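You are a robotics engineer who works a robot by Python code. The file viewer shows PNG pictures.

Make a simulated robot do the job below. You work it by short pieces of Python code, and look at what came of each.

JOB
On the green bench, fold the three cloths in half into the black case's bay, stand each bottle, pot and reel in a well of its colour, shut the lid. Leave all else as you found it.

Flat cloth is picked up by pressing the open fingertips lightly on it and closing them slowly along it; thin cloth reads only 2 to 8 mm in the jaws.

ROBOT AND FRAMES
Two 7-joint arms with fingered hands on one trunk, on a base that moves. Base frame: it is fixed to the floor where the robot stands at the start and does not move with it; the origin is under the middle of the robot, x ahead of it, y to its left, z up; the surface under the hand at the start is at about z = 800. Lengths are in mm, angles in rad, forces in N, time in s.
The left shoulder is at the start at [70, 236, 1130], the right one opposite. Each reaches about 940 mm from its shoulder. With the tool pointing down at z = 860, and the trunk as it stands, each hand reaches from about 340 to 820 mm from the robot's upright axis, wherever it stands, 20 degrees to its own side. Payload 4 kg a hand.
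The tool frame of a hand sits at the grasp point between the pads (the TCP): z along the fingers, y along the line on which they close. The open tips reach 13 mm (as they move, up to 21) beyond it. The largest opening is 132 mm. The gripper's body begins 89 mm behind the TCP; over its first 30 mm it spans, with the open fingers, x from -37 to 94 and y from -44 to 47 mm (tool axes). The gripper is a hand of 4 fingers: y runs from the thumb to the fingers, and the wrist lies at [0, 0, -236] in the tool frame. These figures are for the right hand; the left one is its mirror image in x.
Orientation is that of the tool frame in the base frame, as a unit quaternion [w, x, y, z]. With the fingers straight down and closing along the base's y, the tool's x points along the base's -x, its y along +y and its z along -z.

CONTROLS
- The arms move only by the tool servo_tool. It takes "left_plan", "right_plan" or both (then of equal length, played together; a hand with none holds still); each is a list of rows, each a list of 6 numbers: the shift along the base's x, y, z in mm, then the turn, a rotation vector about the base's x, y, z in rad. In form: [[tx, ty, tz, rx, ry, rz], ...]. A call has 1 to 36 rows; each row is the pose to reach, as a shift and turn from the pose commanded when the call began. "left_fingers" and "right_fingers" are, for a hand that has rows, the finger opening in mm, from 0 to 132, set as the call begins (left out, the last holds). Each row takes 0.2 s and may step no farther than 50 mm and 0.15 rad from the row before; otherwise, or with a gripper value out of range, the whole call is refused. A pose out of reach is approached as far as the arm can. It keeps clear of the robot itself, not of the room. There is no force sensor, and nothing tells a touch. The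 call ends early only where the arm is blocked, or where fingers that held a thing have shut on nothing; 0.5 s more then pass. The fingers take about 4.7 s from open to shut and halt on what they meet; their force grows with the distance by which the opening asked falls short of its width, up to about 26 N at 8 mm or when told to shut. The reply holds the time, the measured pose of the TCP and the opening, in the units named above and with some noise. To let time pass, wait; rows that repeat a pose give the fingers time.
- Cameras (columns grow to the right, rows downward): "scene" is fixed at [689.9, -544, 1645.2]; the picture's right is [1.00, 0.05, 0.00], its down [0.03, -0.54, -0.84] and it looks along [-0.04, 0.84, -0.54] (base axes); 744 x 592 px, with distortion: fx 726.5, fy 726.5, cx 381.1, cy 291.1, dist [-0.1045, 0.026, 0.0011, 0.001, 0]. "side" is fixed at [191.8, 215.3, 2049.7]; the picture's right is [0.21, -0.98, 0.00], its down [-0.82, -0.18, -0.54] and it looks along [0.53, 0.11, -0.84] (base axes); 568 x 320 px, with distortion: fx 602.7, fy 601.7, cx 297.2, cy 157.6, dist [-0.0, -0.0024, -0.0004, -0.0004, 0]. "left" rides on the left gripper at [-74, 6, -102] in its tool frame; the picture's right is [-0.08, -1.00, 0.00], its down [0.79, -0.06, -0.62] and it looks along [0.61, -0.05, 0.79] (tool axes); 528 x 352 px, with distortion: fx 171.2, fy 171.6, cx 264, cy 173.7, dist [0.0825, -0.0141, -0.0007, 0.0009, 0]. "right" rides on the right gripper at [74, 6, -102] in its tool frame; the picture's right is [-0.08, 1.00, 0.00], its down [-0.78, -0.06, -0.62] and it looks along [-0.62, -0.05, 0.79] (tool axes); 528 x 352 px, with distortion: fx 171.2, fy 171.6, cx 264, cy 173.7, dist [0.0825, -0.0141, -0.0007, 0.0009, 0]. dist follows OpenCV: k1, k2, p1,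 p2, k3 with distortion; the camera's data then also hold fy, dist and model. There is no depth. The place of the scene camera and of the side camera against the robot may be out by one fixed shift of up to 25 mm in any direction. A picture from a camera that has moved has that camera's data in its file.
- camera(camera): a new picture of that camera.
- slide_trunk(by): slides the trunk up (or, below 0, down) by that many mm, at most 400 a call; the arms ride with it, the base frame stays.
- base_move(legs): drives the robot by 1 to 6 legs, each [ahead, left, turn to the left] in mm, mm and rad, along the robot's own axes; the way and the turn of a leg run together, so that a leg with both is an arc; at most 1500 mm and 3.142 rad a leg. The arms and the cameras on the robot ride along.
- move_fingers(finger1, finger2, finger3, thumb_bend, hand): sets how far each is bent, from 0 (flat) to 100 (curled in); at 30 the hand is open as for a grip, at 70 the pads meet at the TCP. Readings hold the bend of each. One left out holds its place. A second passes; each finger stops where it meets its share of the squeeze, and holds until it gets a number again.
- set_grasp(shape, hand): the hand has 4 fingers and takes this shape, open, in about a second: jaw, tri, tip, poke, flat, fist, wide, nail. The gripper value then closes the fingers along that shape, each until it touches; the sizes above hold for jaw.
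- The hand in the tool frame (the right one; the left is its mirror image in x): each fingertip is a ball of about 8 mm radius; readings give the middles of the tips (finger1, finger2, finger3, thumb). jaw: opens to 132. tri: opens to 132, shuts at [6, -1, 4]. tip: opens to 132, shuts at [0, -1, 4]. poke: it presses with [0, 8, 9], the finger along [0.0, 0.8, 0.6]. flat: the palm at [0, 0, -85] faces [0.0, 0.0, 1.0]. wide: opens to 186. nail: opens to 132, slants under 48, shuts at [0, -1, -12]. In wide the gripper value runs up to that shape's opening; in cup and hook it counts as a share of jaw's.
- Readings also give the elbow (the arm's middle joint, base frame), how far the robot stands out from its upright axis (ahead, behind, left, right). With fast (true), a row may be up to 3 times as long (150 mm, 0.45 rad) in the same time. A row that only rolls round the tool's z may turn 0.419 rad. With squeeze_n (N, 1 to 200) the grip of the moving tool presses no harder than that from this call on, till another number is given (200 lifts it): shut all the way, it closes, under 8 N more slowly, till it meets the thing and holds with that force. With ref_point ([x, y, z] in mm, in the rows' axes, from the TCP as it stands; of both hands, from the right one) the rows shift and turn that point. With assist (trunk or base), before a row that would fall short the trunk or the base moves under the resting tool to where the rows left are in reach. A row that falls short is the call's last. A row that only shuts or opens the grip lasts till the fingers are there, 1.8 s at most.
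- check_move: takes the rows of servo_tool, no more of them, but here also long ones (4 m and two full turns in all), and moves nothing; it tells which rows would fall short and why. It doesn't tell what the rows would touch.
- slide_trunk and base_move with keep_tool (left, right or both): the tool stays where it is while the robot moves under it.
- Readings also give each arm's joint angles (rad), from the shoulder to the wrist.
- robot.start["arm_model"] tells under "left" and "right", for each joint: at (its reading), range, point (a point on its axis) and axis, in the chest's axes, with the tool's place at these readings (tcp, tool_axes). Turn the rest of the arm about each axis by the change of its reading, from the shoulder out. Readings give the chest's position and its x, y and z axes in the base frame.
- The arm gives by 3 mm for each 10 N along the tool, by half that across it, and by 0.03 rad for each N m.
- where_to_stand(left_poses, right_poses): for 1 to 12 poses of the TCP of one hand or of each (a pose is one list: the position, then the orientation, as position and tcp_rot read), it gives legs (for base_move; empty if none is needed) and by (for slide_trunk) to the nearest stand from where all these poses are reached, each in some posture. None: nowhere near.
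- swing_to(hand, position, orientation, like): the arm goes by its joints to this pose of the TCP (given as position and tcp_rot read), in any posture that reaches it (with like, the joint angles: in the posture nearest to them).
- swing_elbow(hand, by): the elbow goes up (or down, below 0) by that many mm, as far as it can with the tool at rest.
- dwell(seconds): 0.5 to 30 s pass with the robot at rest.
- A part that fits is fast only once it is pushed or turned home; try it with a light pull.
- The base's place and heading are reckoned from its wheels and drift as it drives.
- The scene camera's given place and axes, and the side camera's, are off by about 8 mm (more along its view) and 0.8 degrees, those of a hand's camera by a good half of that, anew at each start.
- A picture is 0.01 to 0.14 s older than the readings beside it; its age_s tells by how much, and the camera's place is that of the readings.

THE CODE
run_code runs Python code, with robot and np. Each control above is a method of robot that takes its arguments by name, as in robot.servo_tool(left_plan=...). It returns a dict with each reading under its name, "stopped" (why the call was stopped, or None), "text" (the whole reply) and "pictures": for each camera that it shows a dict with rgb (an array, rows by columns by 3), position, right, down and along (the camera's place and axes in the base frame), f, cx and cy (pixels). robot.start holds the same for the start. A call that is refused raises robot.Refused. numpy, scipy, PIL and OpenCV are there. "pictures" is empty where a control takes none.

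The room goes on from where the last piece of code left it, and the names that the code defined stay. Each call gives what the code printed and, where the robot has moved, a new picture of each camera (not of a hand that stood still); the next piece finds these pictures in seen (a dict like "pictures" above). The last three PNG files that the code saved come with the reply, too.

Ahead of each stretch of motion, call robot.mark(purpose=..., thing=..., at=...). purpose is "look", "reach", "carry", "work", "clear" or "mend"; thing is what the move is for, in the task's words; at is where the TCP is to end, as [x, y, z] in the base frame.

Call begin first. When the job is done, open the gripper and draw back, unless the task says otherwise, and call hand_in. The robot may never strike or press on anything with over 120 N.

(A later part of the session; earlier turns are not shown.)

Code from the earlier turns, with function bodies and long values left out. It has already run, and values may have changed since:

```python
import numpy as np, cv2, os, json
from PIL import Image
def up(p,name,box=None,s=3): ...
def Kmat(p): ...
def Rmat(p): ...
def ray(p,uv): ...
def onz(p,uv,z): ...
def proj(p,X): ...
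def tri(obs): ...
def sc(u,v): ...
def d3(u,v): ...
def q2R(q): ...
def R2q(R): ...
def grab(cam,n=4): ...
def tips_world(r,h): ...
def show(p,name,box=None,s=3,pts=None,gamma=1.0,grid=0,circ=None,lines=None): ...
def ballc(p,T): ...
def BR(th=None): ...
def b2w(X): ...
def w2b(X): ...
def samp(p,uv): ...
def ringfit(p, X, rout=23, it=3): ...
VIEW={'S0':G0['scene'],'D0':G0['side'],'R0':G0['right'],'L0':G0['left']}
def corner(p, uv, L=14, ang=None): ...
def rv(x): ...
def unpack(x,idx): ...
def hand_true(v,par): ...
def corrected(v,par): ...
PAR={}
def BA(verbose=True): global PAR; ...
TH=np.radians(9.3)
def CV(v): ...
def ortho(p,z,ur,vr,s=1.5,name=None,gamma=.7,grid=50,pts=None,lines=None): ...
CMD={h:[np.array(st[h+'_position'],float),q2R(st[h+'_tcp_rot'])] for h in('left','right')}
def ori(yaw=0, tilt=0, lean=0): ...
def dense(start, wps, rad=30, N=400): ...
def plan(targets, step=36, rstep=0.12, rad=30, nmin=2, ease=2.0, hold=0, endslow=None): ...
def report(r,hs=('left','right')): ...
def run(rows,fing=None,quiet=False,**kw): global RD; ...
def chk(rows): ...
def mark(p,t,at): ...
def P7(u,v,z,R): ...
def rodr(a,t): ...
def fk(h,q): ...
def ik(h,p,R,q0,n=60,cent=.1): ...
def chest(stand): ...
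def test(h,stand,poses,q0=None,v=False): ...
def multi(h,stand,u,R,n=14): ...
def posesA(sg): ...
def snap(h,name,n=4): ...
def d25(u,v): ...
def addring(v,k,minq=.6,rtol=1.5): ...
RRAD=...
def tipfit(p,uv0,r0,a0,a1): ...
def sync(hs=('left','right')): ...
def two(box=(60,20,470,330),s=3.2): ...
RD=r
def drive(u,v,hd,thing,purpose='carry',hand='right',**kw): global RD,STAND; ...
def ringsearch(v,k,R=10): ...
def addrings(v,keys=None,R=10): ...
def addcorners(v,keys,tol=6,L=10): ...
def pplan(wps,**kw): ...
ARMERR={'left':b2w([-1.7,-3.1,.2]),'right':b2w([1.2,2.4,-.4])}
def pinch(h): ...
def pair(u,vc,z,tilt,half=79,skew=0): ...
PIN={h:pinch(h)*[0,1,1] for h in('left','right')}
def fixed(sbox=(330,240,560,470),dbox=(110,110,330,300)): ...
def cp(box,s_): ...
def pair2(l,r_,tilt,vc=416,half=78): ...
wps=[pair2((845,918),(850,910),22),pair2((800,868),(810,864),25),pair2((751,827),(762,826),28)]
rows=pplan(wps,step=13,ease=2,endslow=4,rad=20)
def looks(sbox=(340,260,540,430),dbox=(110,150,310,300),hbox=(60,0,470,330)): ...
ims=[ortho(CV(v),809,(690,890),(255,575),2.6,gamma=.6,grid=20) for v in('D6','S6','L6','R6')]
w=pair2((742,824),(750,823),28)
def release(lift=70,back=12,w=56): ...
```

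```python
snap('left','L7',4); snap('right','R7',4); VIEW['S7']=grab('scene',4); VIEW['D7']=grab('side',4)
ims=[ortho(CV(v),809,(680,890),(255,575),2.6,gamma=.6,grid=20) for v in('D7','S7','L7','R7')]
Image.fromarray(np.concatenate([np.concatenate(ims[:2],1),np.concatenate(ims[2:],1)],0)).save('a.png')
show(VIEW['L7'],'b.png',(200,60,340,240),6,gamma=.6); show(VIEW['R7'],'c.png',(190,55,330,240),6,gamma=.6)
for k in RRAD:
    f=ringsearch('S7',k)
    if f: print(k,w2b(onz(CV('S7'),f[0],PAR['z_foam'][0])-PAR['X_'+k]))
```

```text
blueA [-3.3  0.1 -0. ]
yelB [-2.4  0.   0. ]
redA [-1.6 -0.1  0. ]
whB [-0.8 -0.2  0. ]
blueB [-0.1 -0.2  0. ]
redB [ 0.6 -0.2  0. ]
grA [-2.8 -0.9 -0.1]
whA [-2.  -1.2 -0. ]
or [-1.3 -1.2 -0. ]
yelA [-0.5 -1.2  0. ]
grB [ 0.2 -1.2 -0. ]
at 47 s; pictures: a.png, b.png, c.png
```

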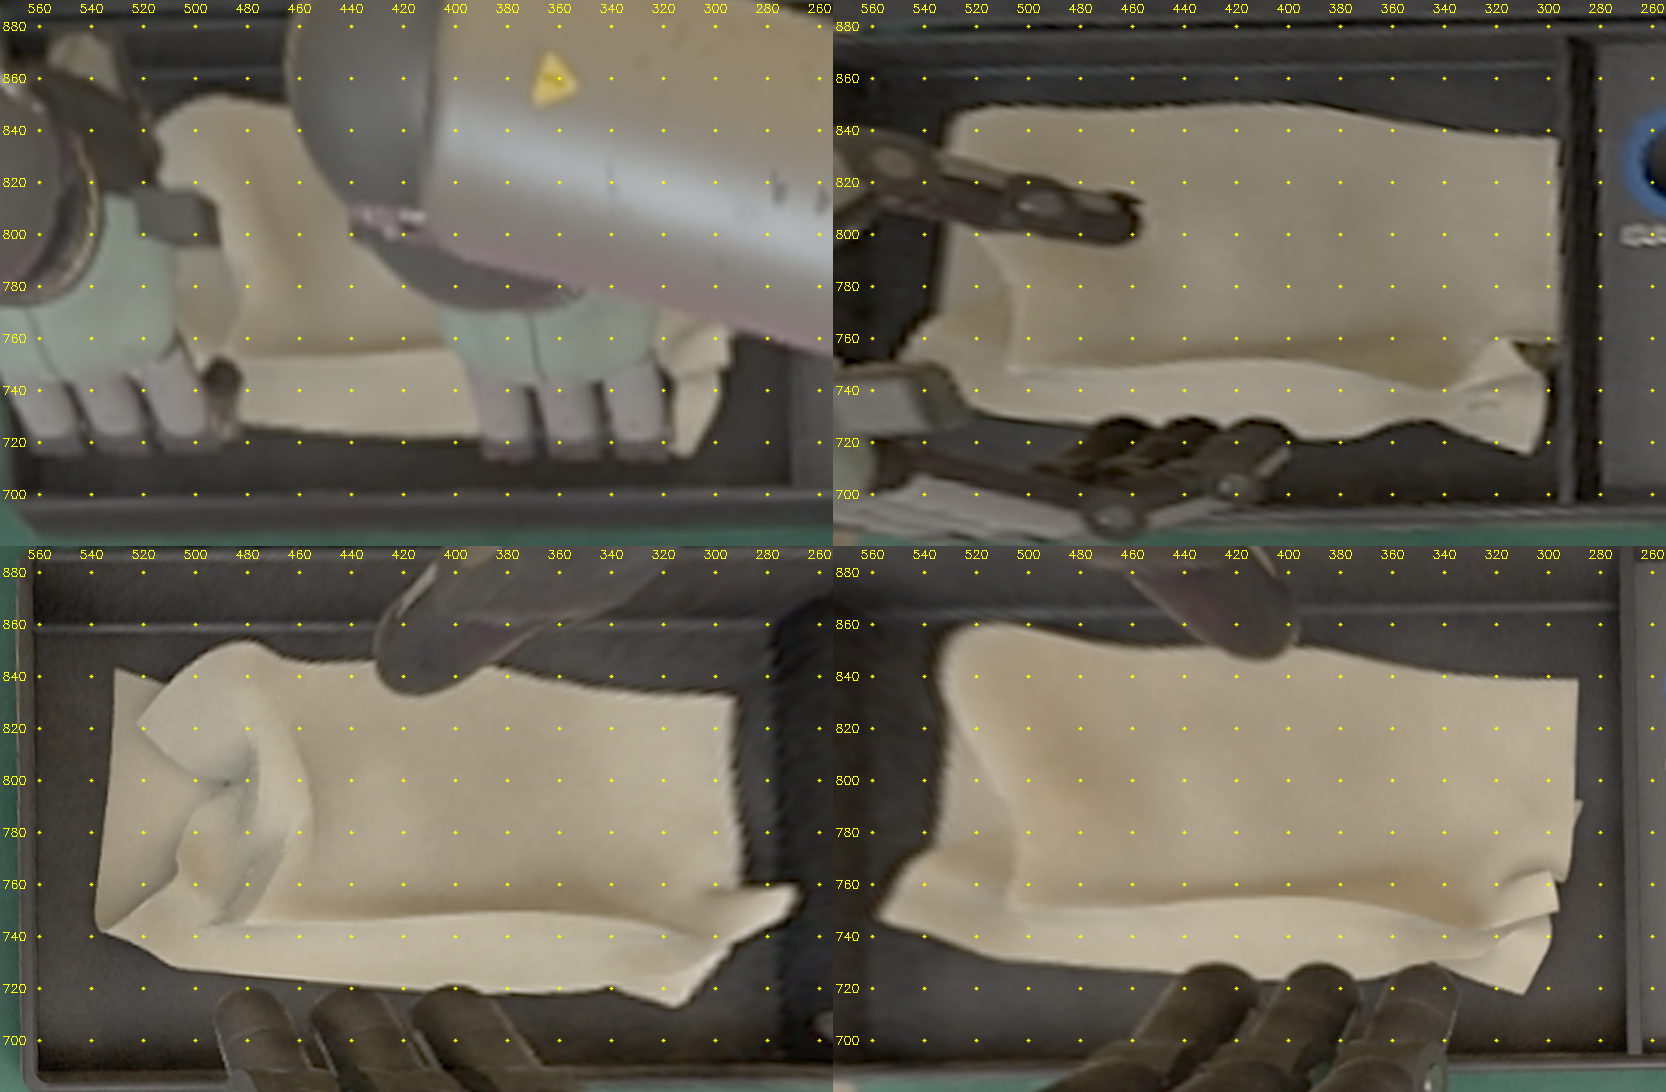

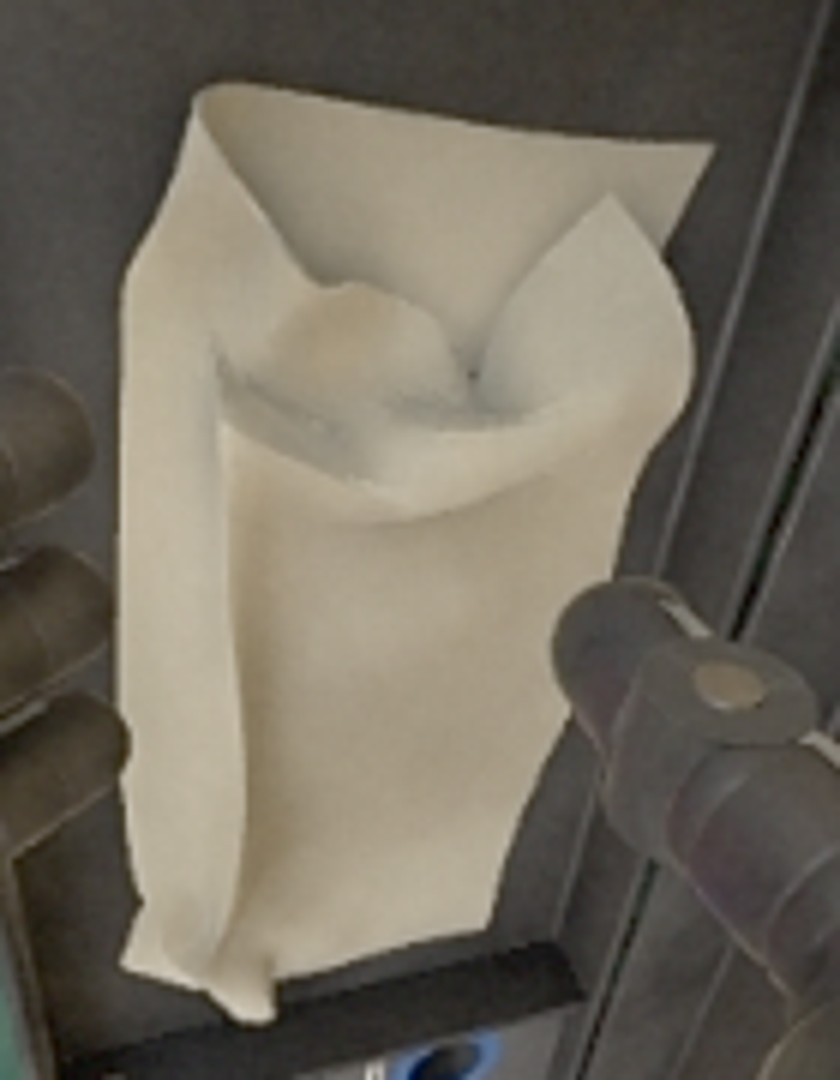

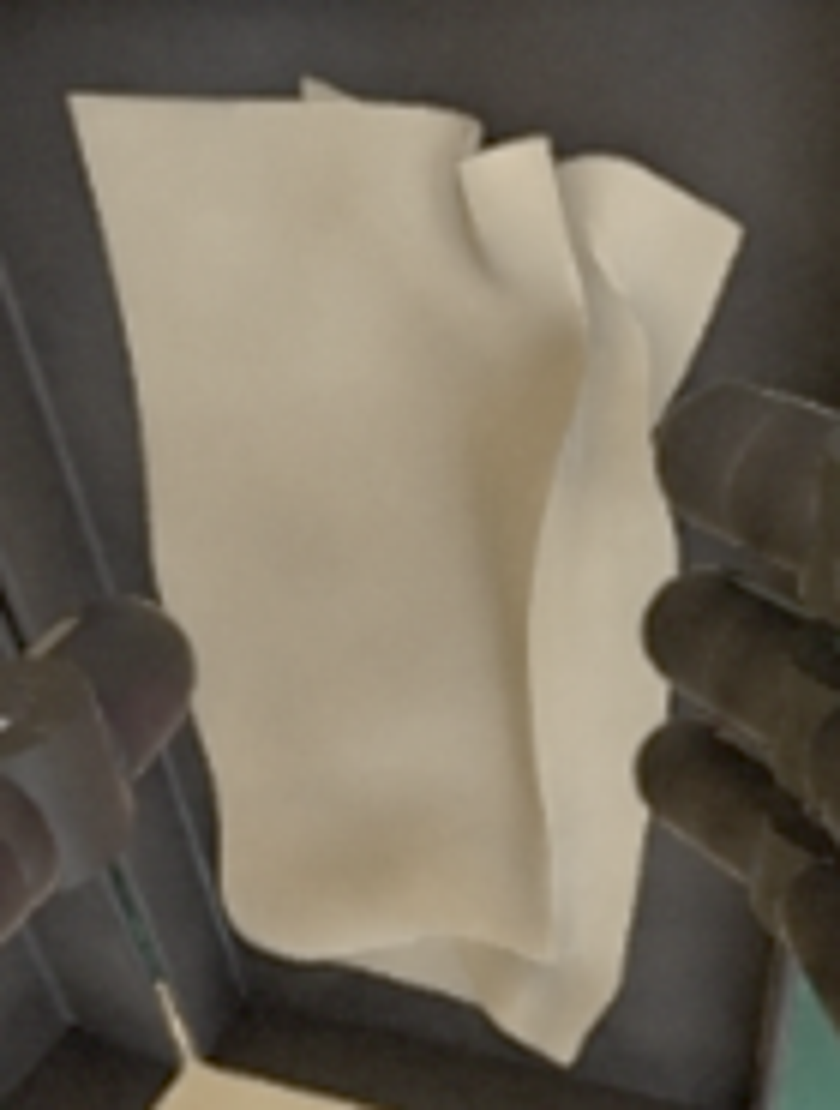

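```python
fl=cp((200,60),6); fr=cp((190,55),6)
for n_,o in {'kinkL':[('L7',fl(222,422)),('R7',fr(552,958))],'rollL':[('L7',fl(200,95)),('R7',fr(570,1065))],'rollR':[('L7',fl(122,965)),('R7',fr(743,231))],'topR':[('L7',fl(488,930)),('R7',fr(68,95))],'flap':[('L7',fl(270,1020)),('R7',fr(462,158))],'flap2':[('L7',fl(240,1020)),('R7',fr(550,138))]}.items():
    X,e=tri([(CV(v),uv) for v,uv in o]); print(n_,w2b(X),e)
ims=[ortho(CV(v),826,(680,800),(255,575),2.6,gamma=.8,grid=20) for v in('D7','S7','L7','R7')]
im=np.concatenate([np.concatenate(ims[:2],1),np.concatenate(ims[2:],1)],0)
Image.fromarray(np.clip((im.astype(float)-60)*2,0,255).astype(np.uint8)).save('a.png')
```

```text
kinkL [744.9 487.  822.8] [array([2.1, 0.1]), array([1.5, 0.1])]
rollL [742.1 538.7 820. ] [array([1.2, 0.1]), array([0.6, 0.1])]
rollR [715.7 310.9 806.3] [array([ 1.2, -0.2]), array([2.2, 0. ])]
topR [836.3 288.8 808.2] [array([1.1, 0.4]), array([ 2.2, -0.1])]
flap [756.1 295.4 826.4] [array([1.4, 0.1]), array([ 2.8, -0.1])]
flap2 [745.7 293.9 822.3] [array([ 0.2, -0. ]), array([ 0.5, -0. ])]
at 47 s; pictures: a.png
```

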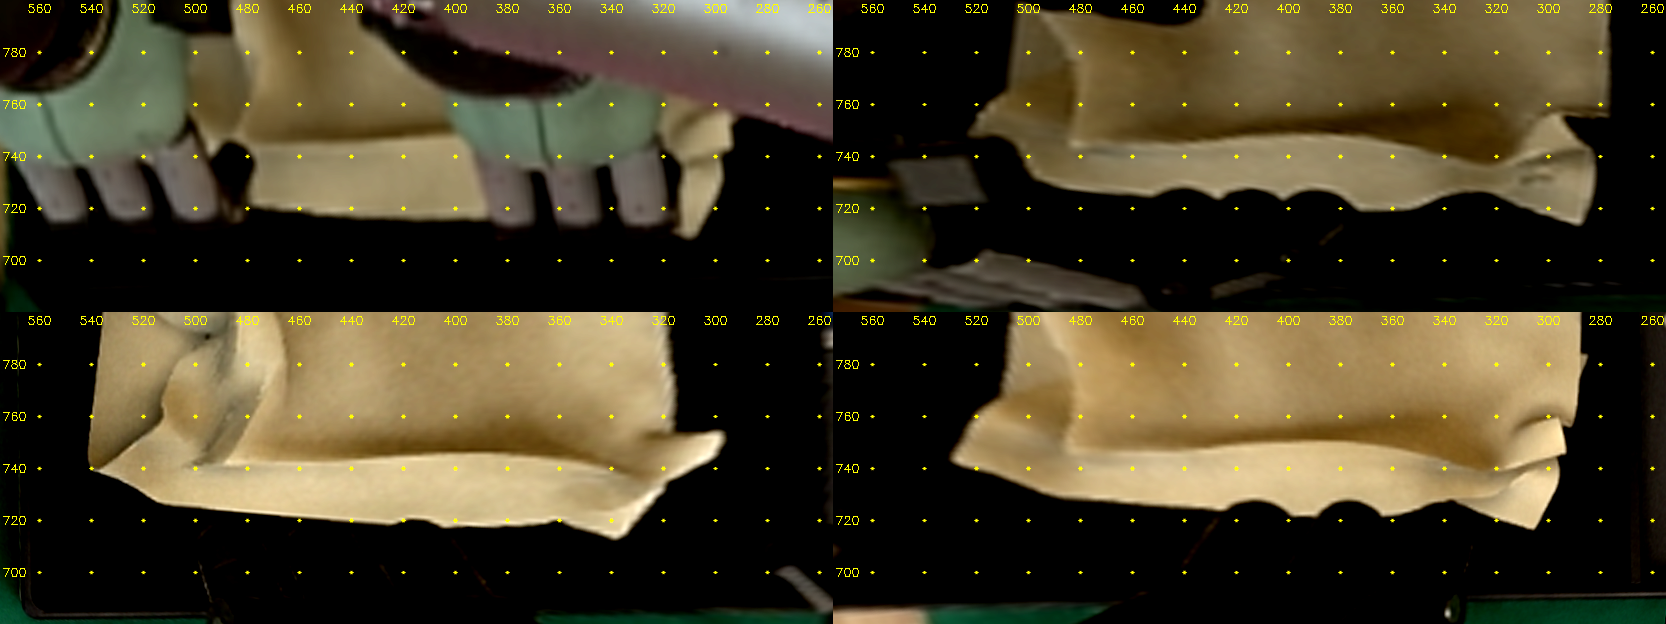

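```python
def intool(v,uv,x):
    p=CV(v); Rc_,t=hand_true(v,PAR); Rt=Rc_@VIEW[v]['Rt']; o=Rt.T@(p['position']-t); d=Rt.T@ray(p,uv)[0]; return o+d*(x-o[0])/d[0]
for n_,uv,x in[('DIP56',d25(857,322),32),('PIP56',d25(977,402),34),('thIP56',d25(474,432),10),('thMCP56',d25(341,530),12)]: print(n_,intool('R1',uv,x))
for n_,uv,x in[('DIP132',d3(1165,388),32),('PIP132',d3(1215,493),34),('thIP132',d3(432,523),10),('thMCP132',d3(410,635),12)]: print(n_,intool('R0',uv,x))
def standnow():
    x,y,h=RD['robot x, y, heading']; b=w2b([x,y,0]); return (b[0],b[1],np.degrees(h-TH),RD['chest position'][2]-1130)
print(standnow())
test('right',standnow(),[([738,328,822],ori(90,0)),([738,328,822],ori(90,-8)),([712,328,846],ori(90,0))],v=True)
test('left',standnow(),[([790,480,870],ori(45,5)),([790,480,822],ori(0,0)),([790,500,822],ori(0,0))],v=True)
```

```text
DIP56 [ 32.   48.8 -13.6]
PIP56 [ 34.   53.6 -48.2]
thIP56 [ 10.  -43.4 -15.6]
thMCP56 [ 12.  -56.7 -47.7]
DIP132 [ 32.   68.8 -18.6]
PIP132 [ 34.   56.7 -50.9]
thIP132 [ 10.  -72.9 -14.5]
thMCP132 [ 12.  -56.7 -47.5]
(np.float64(114.85705569663985), np.float64(223.6787579469695), np.float64(5.997973129992981), 139.20000000000005)
right [738, 328, 822] q [1.45, -0.28, -2.11, 0.53, -1.2, 0.37, -0.55] err 0 margin 0.12 j2 elbow [ 521.4  154.9 1215.8]
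right [738, 328, 822] q [1.44, -0.4, -2.57, 0.37, -1.03, 0.9, -0.42] err 11 margin 0.00 j2 elbow [ 503.2  182.5 1203. ]
right [712, 328, 846] q [1.5, -0.14, -1.93, 0.83, -1.27, 0.18, -0.45] err 0 margin 0.20 j5 elbow [ 541.7  113.3 1235.9]
left [790, 480, 870] q [1.59, 0.25, -2.04, 0.89, -1.14, 0.25, -1.74] err 0 margin 0.33 j5 elbow [ 500.6  560.9 1264.3]
left [790, 480, 822] q [1.52, 0.06, -2.35, 0.61, -1.01, 0.58, -2.5] err 0 margin 0.22 j3 elbow [ 509.4  501.1 1230.8]
left [790, 500, 822] q [1.52, 0.08, -2.36, 0.61, -1.0, 0.59, -2.53] err 0 margin 0.21 j3 elbow [ 508.3  511.1 1230.9]
at 47 s; pictures: none, as the robot has not moved
```

```python
def T(h,u,v,z,R): return (b2w([u,v,z])-ARMERR[h],R)
tg={'right':[T('right',741,333,860,ori(90,0)),T('right',740.5,333,825,ori(90,0))],'left':[T('left',783,478,890,ori(20,3)),T('left',788,474,875,ori(0,0))]}
rows=plan(tg,step=14,rstep=.14,ease=1.5,endslow=3,rad=15); chk(rows)
mark('mend','tan cloth',tg['right'][-1][0]); r=run(rows,{'right':26,'left':35})
s,d=looks()
```

```text
14 every row is in reach
left fingertips at the last pose, as now bent (base frame): [[719.0, 638.0, 869.0], [696.0, 635.0, 869.0], [674.0, 630.0, 869.0], [708.0, 562.0, 871.0]]
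right fingertips at the last pose, as now bent (base frame): [[642.0, 418.0, 820.0], [640.0, 441.0, 820.0], [636.0, 464.0, 821.0], [713.0, 453.0, 822.0]]
t 50.6 rows 14
right uvz [738.9 332.1 825.8] err [-0.4  1.5  0.4] rot [-2.6  3.   0.6] w 26.6 bend [62.0, 62.0, 62.0, 62.0]
left uvz [791.5 476.2 874.4] err [ 1.8 -0.9 -0.4] rot [0.2 2.  1.8] w 34.6 bend [60.0, 59.0, 60.0, 60.0]
at 51 s; pictures: scene, right, left, side, a.png, c.png, d.png
```

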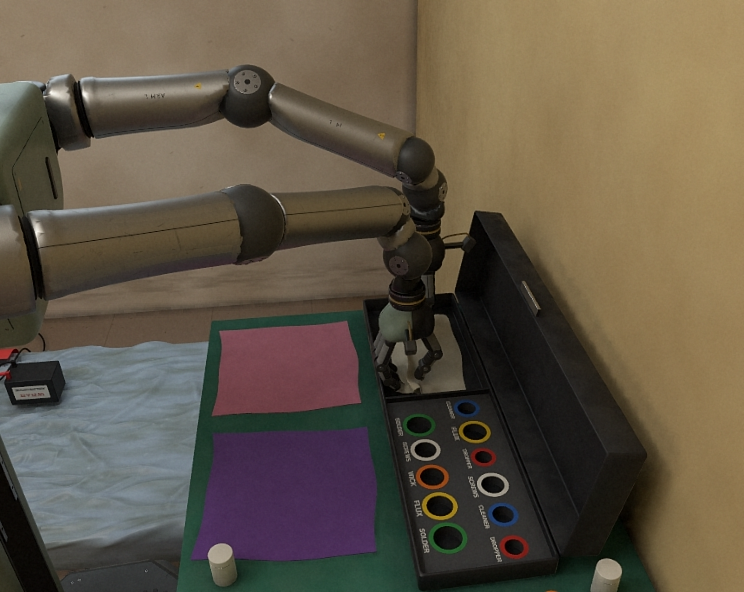

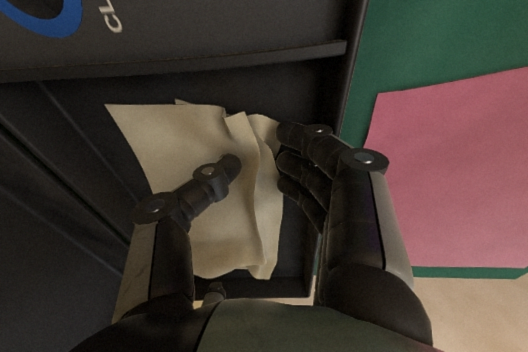

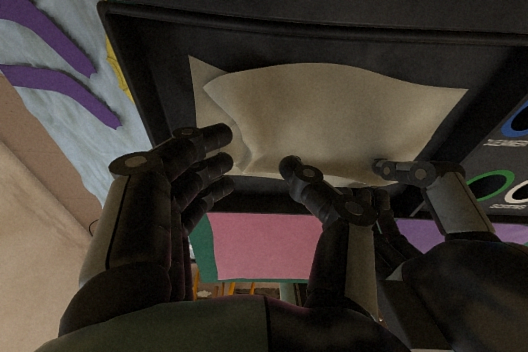

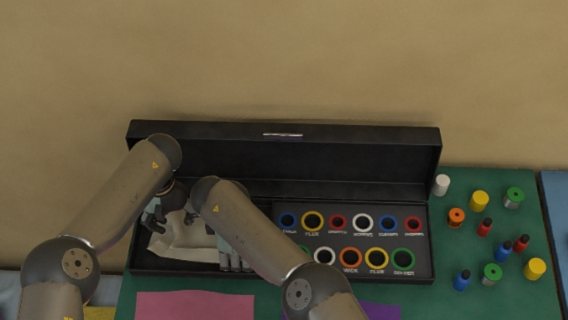

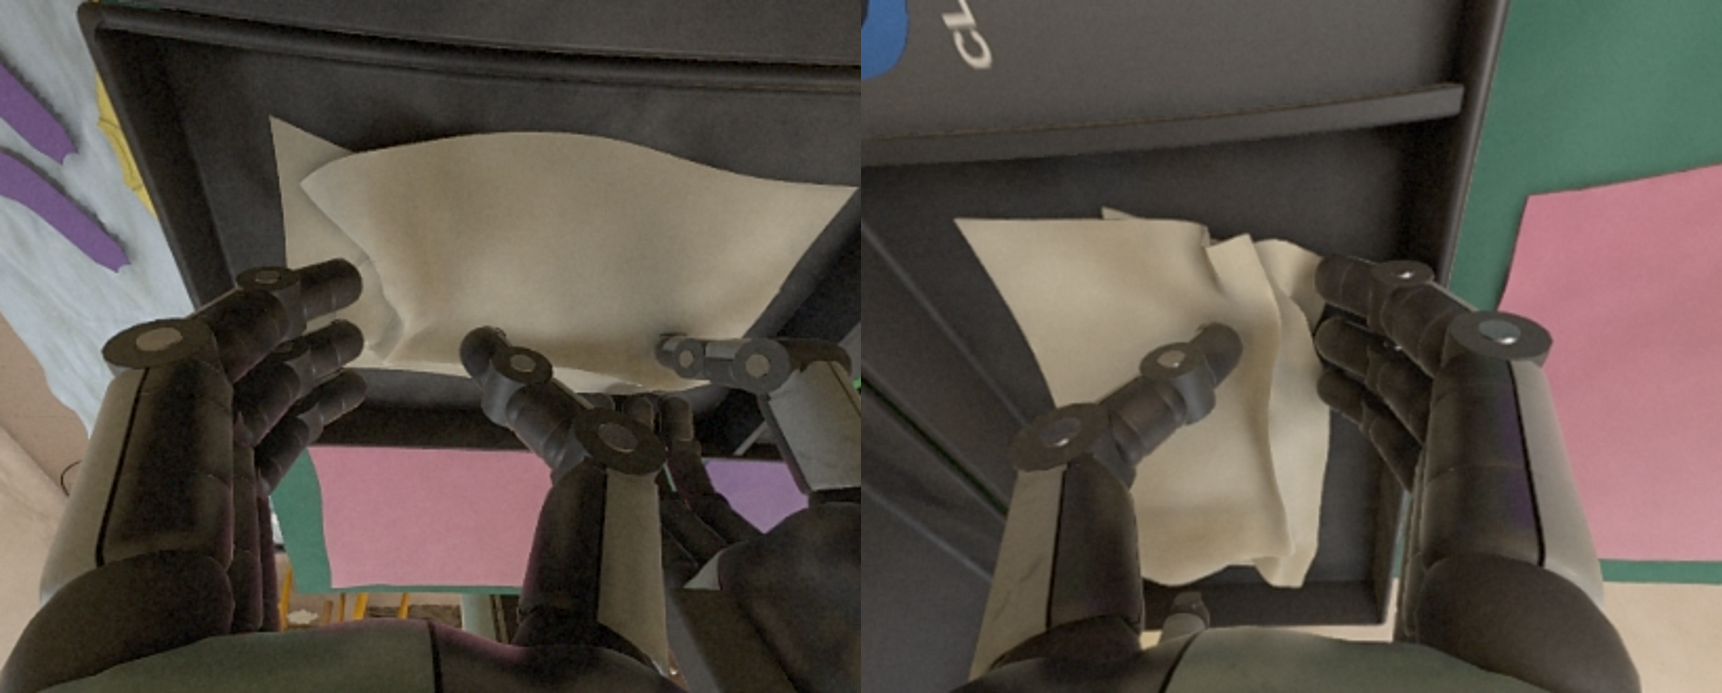

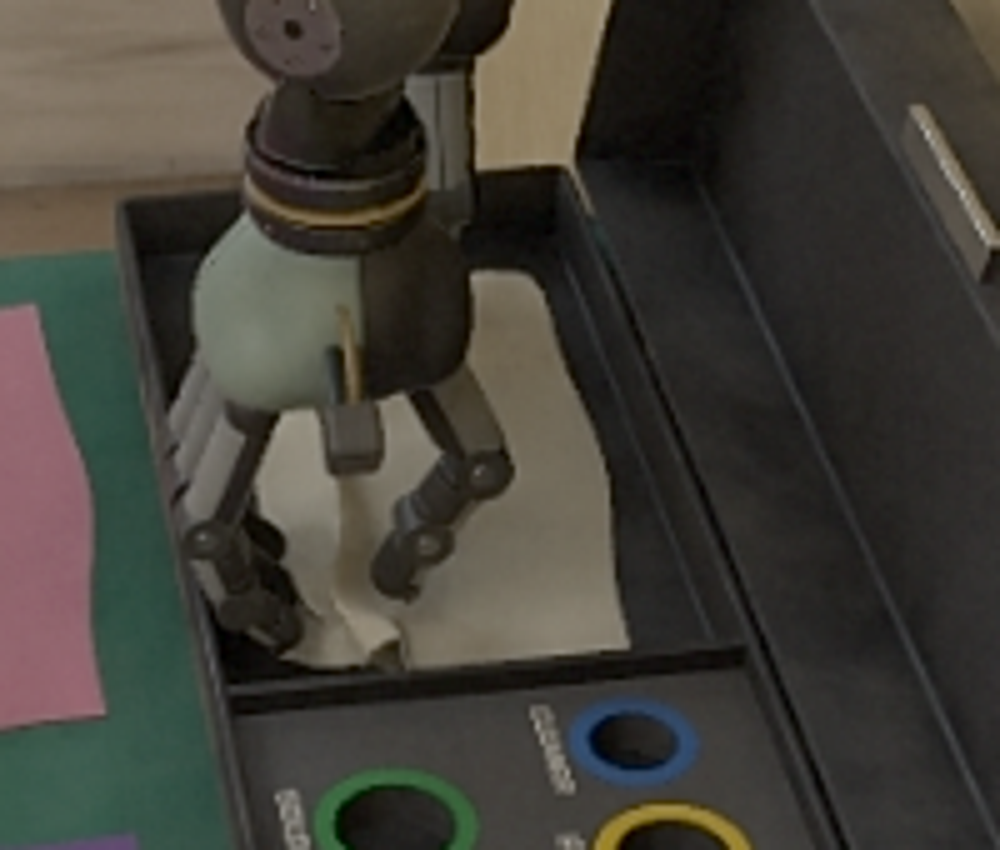

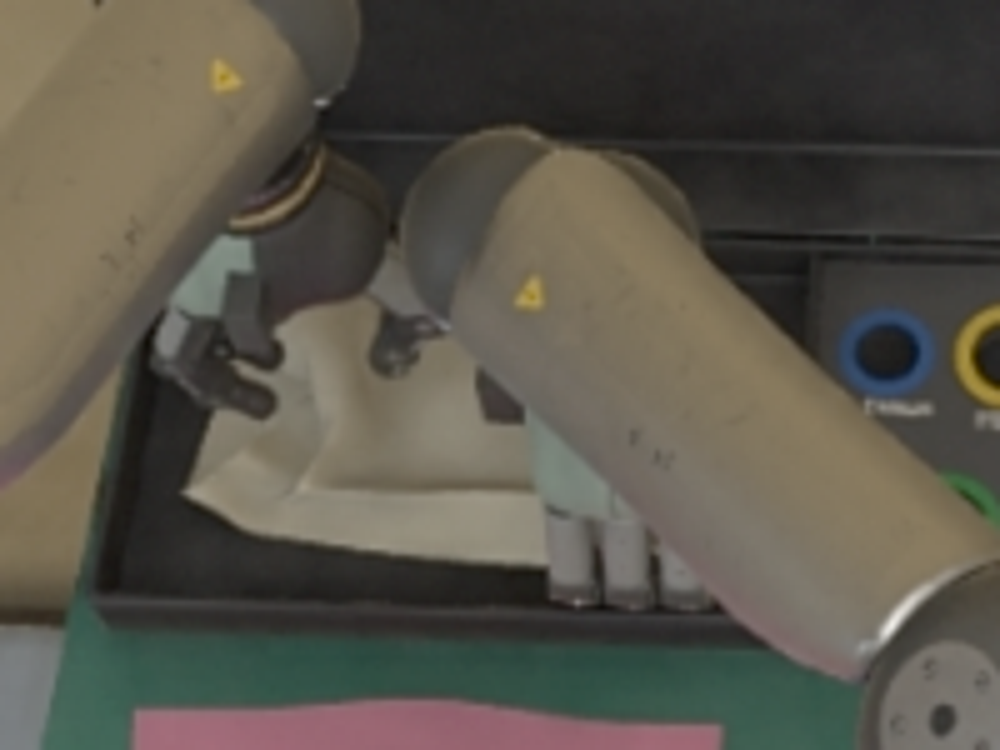

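```python
t=T('right',716,333,846,ori(90,0)); mark('mend','tan cloth',t[0])
r=run({'right':np.zeros((6,6))},{'right':0}); print(r['right_fingertips'])
r=run(plan({'right':[T('right',733,333,838,ori(90,0)),t]},step=7,ease=1.5,rad=8))
s,d=looks()
```

```text
t 53.8 rows 6
right uvz [738.4 332.3 826.2] err [-0.9  1.7  0.8] rot [-2.6  3.   0.6] w 0.0 bend [75.0, 69.0, 76.0, 70.0]
[[22.9, -5.4, 2.4], [0.5, 9.7, 7.5], [-23.8, -7.9, 1.5], [0.1, -8.7, 4.1]]
t 56.3 rows 7
right uvz [714.2 331.8 846.9] err [-0.6  1.2  0.5] rot [-2.8  0.2  0.6] w 0.0 bend [76.0, 68.0, 79.0, 70.0]
at 56 s; pictures: scene, right, side, a.png, c.png, d.png
```

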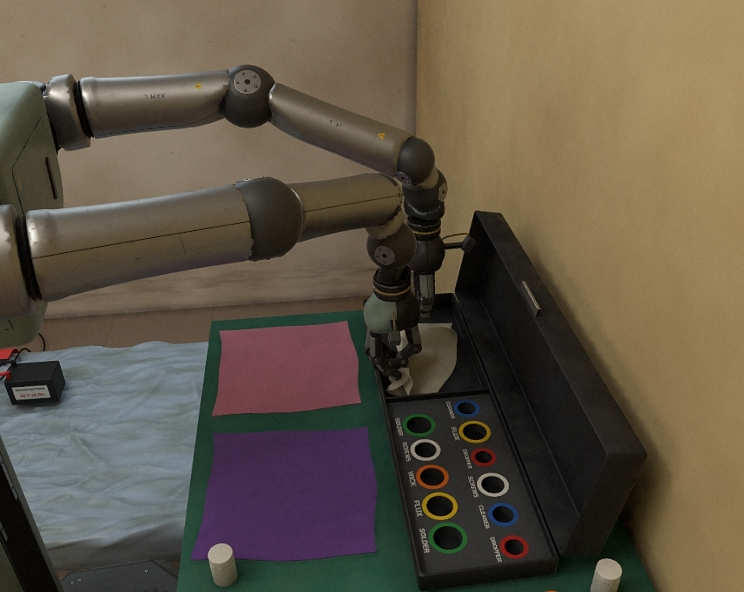

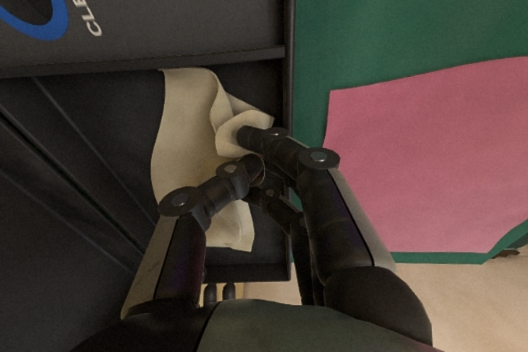

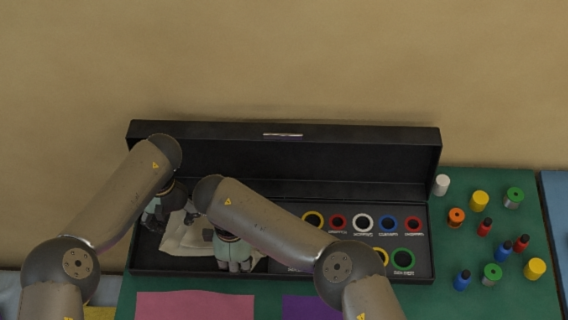

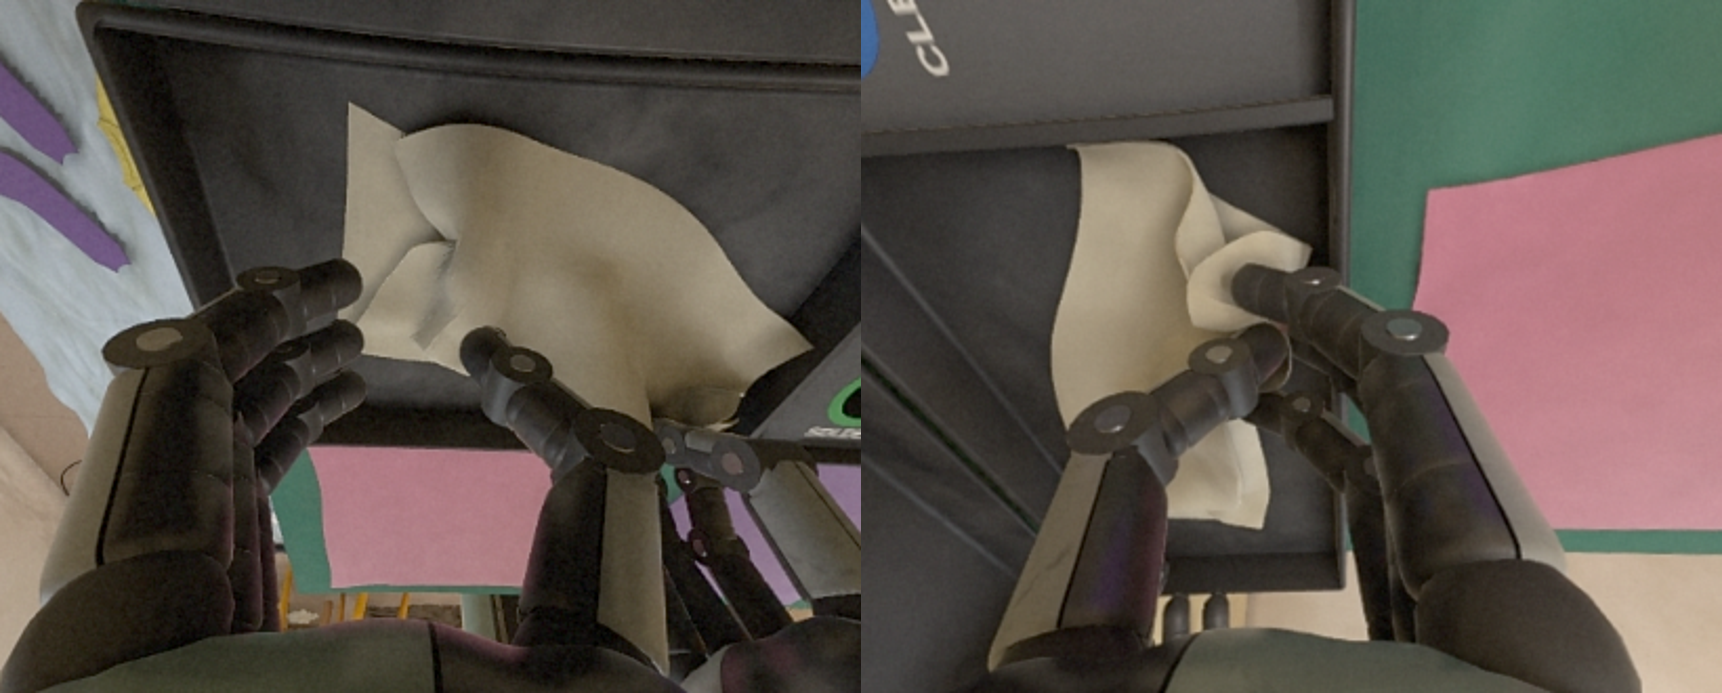

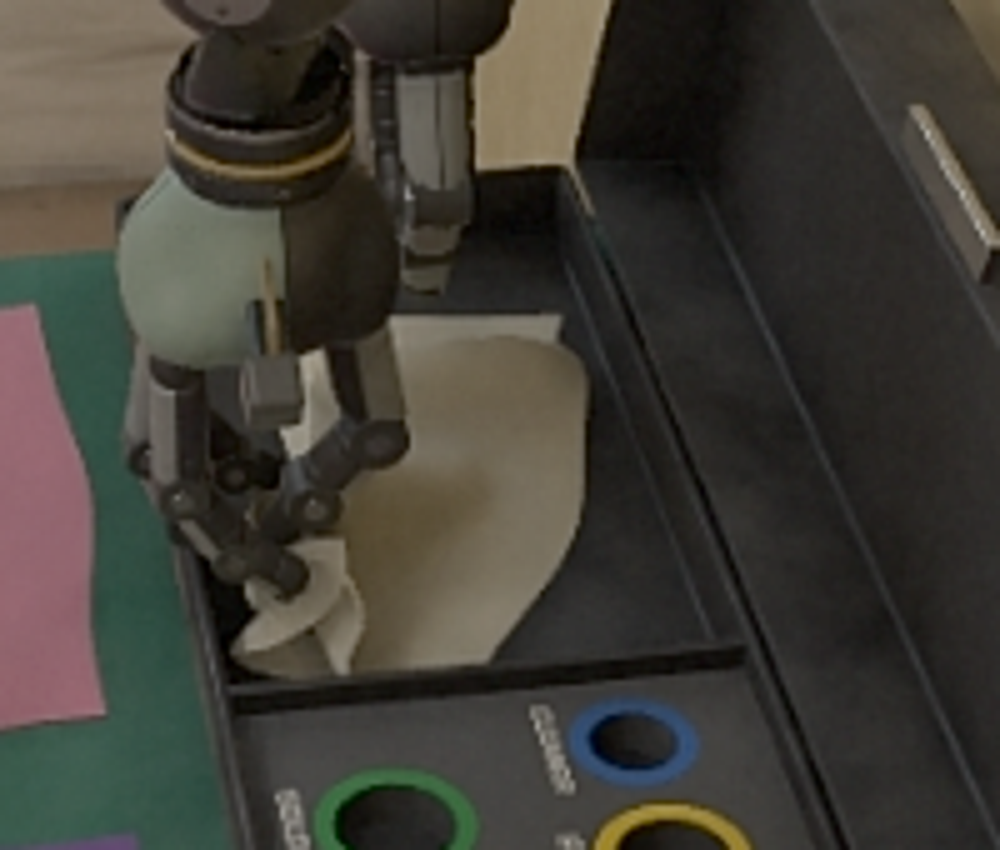

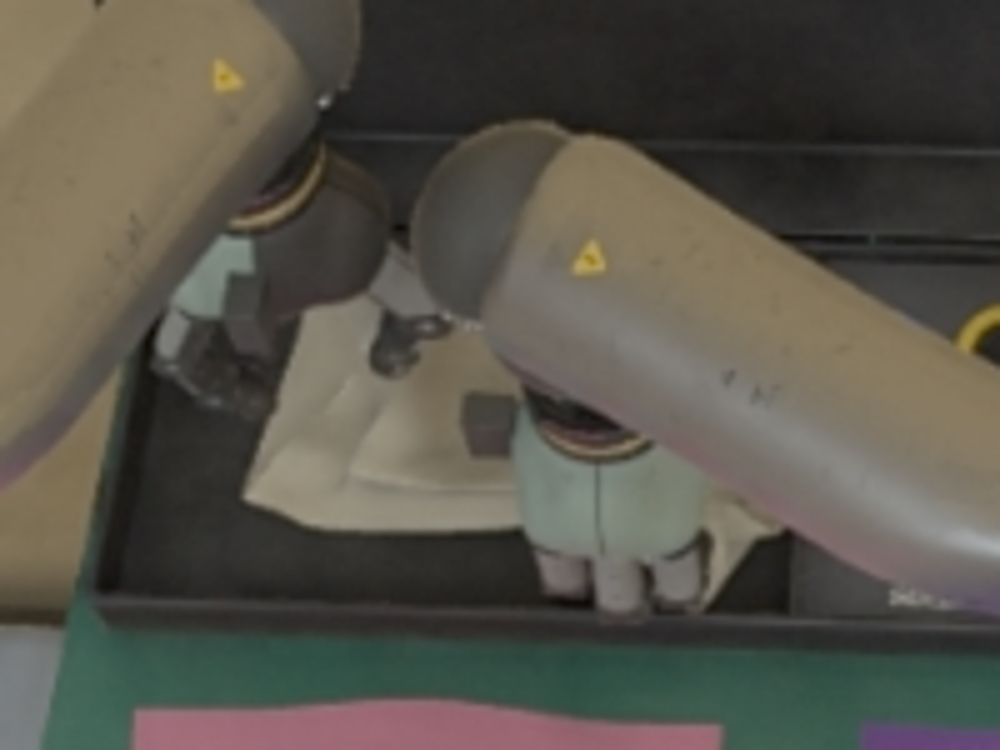

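```python
t=T('right',742,364,832,ori(90,0)); mark('mend','tan cloth',t[0])
r=run(plan({'right':[t]},step=10,ease=1.5))
tg={'right':[T('right',750,355,868,ori(90,4)),T('right',785,335,880,ori(90,12))]}
rows=plan(tg,step=14,ease=2,rad=20); rows={'right':np.r_[np.zeros((4,6)),rows['right']]}
mark('mend','tan cloth',tg['right'][-1][0]); r=run(rows,{'right':34})
s,d=looks()
```

```text
t 57.9 rows 6
right uvz [737.2 360.4 833.8] err [-3.6 -1.2  1.4] rot [-0.2 -2.8 -3.8] w 0.0 bend [76.0, 68.0, 79.0, 70.0]
t 61.4 rows 12
right uvz [779.7 330.7 881.9] err [-4.1 -1.9  1.5] rot [ 4.3 -2.7 -2.4] w 35.0 bend [60.0, 59.0, 60.0, 59.0]
at 61 s; pictures: scene, right, side, a.png, c.png, d.png
```

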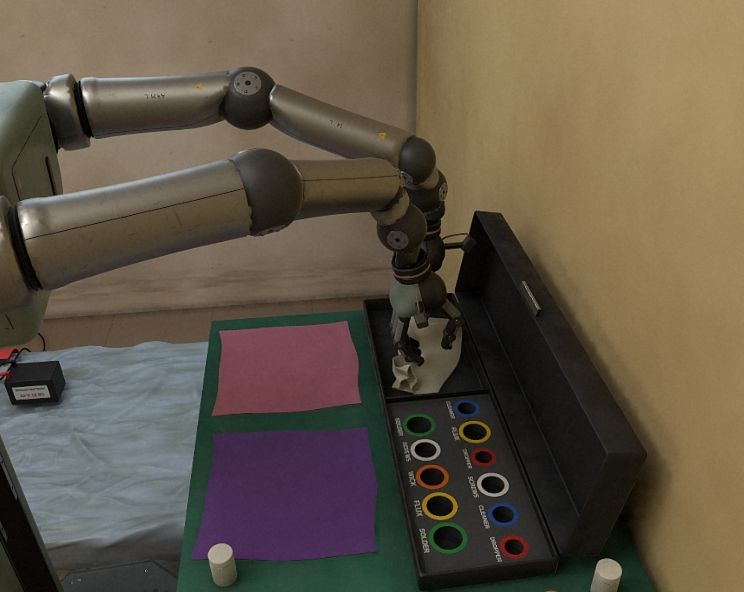

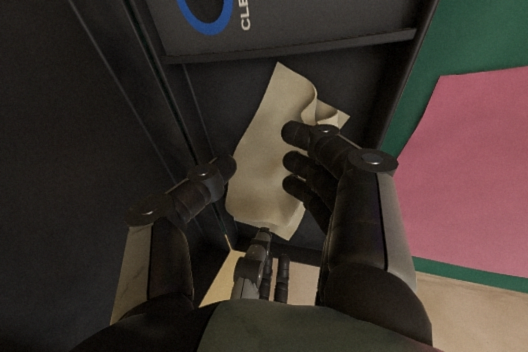

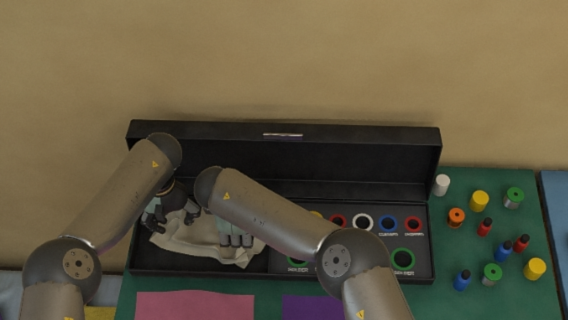

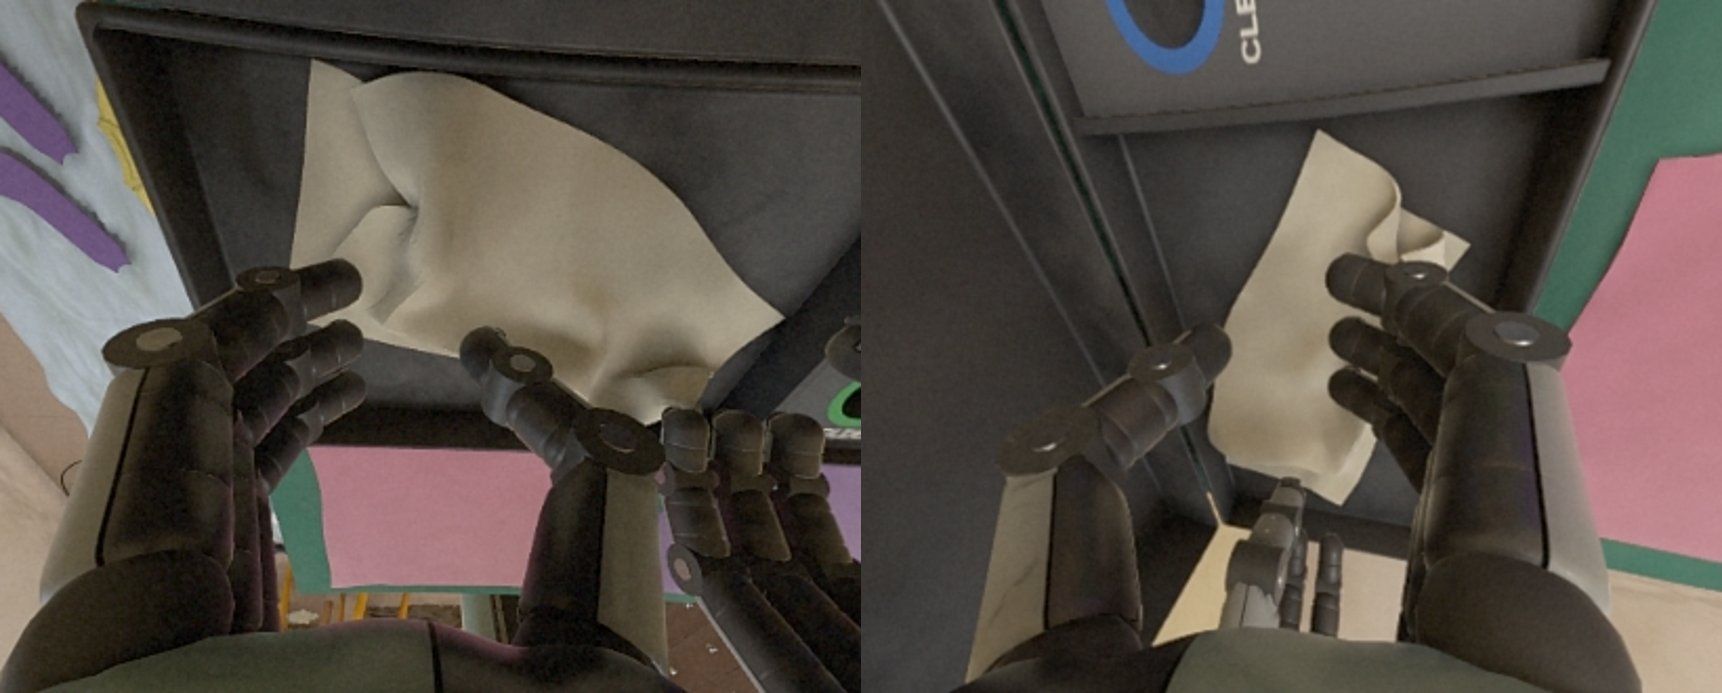

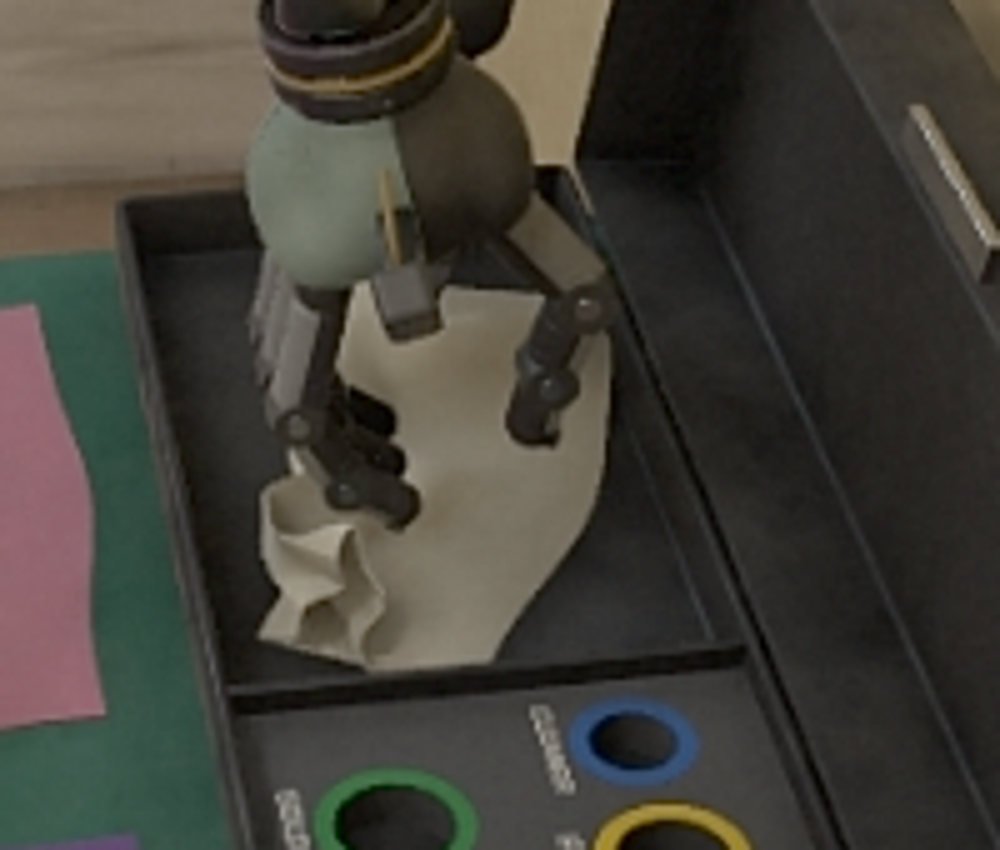

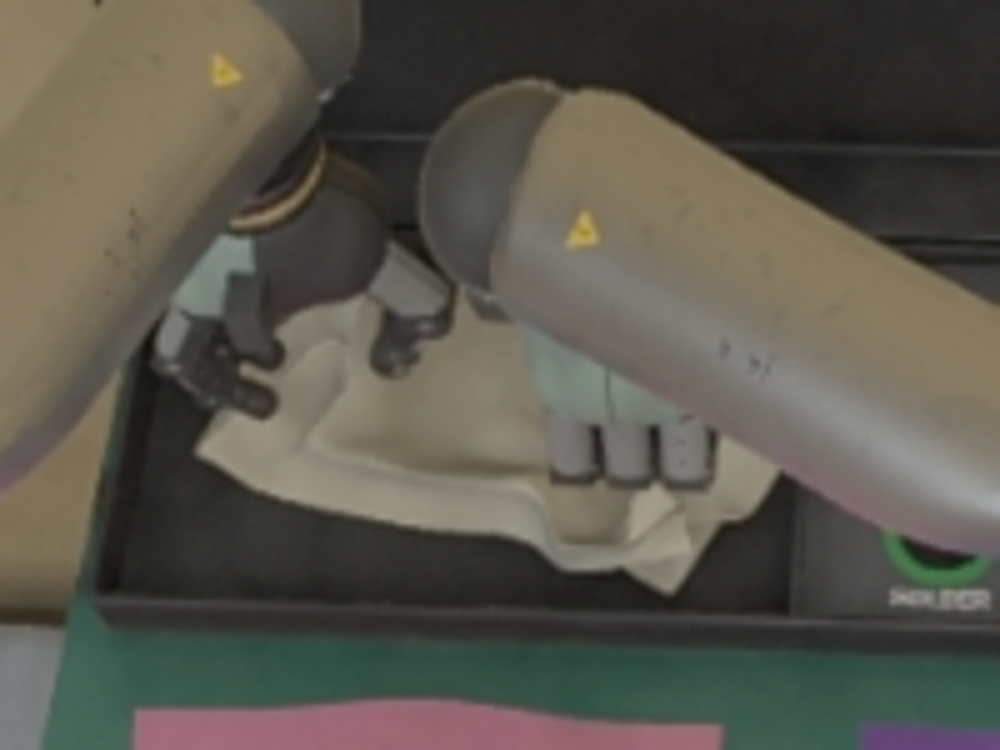

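```python
sync()
snap('left','L8',4); snap('right','R8',4); VIEW['S8']=grab('scene',4); VIEW['D8']=grab('side',4)
ims=[ortho(CV(v),809,(680,890),(255,575),2.6,gamma=.6,grid=20) for v in('D8','S8','L8','R8')]
Image.fromarray(np.concatenate([np.concatenate(ims[:2],1),np.concatenate(ims[2:],1)],0)).save('a.png')
show(VIEW['L8'],'b.png',(185,10,345,180),6,gamma=.5,grid=20); show(VIEW['R8'],'c.png',(200,170,330,260),9,gamma=.6,grid=20);
```

```text
at 61 s; pictures: a.png, b.png, c.png
```

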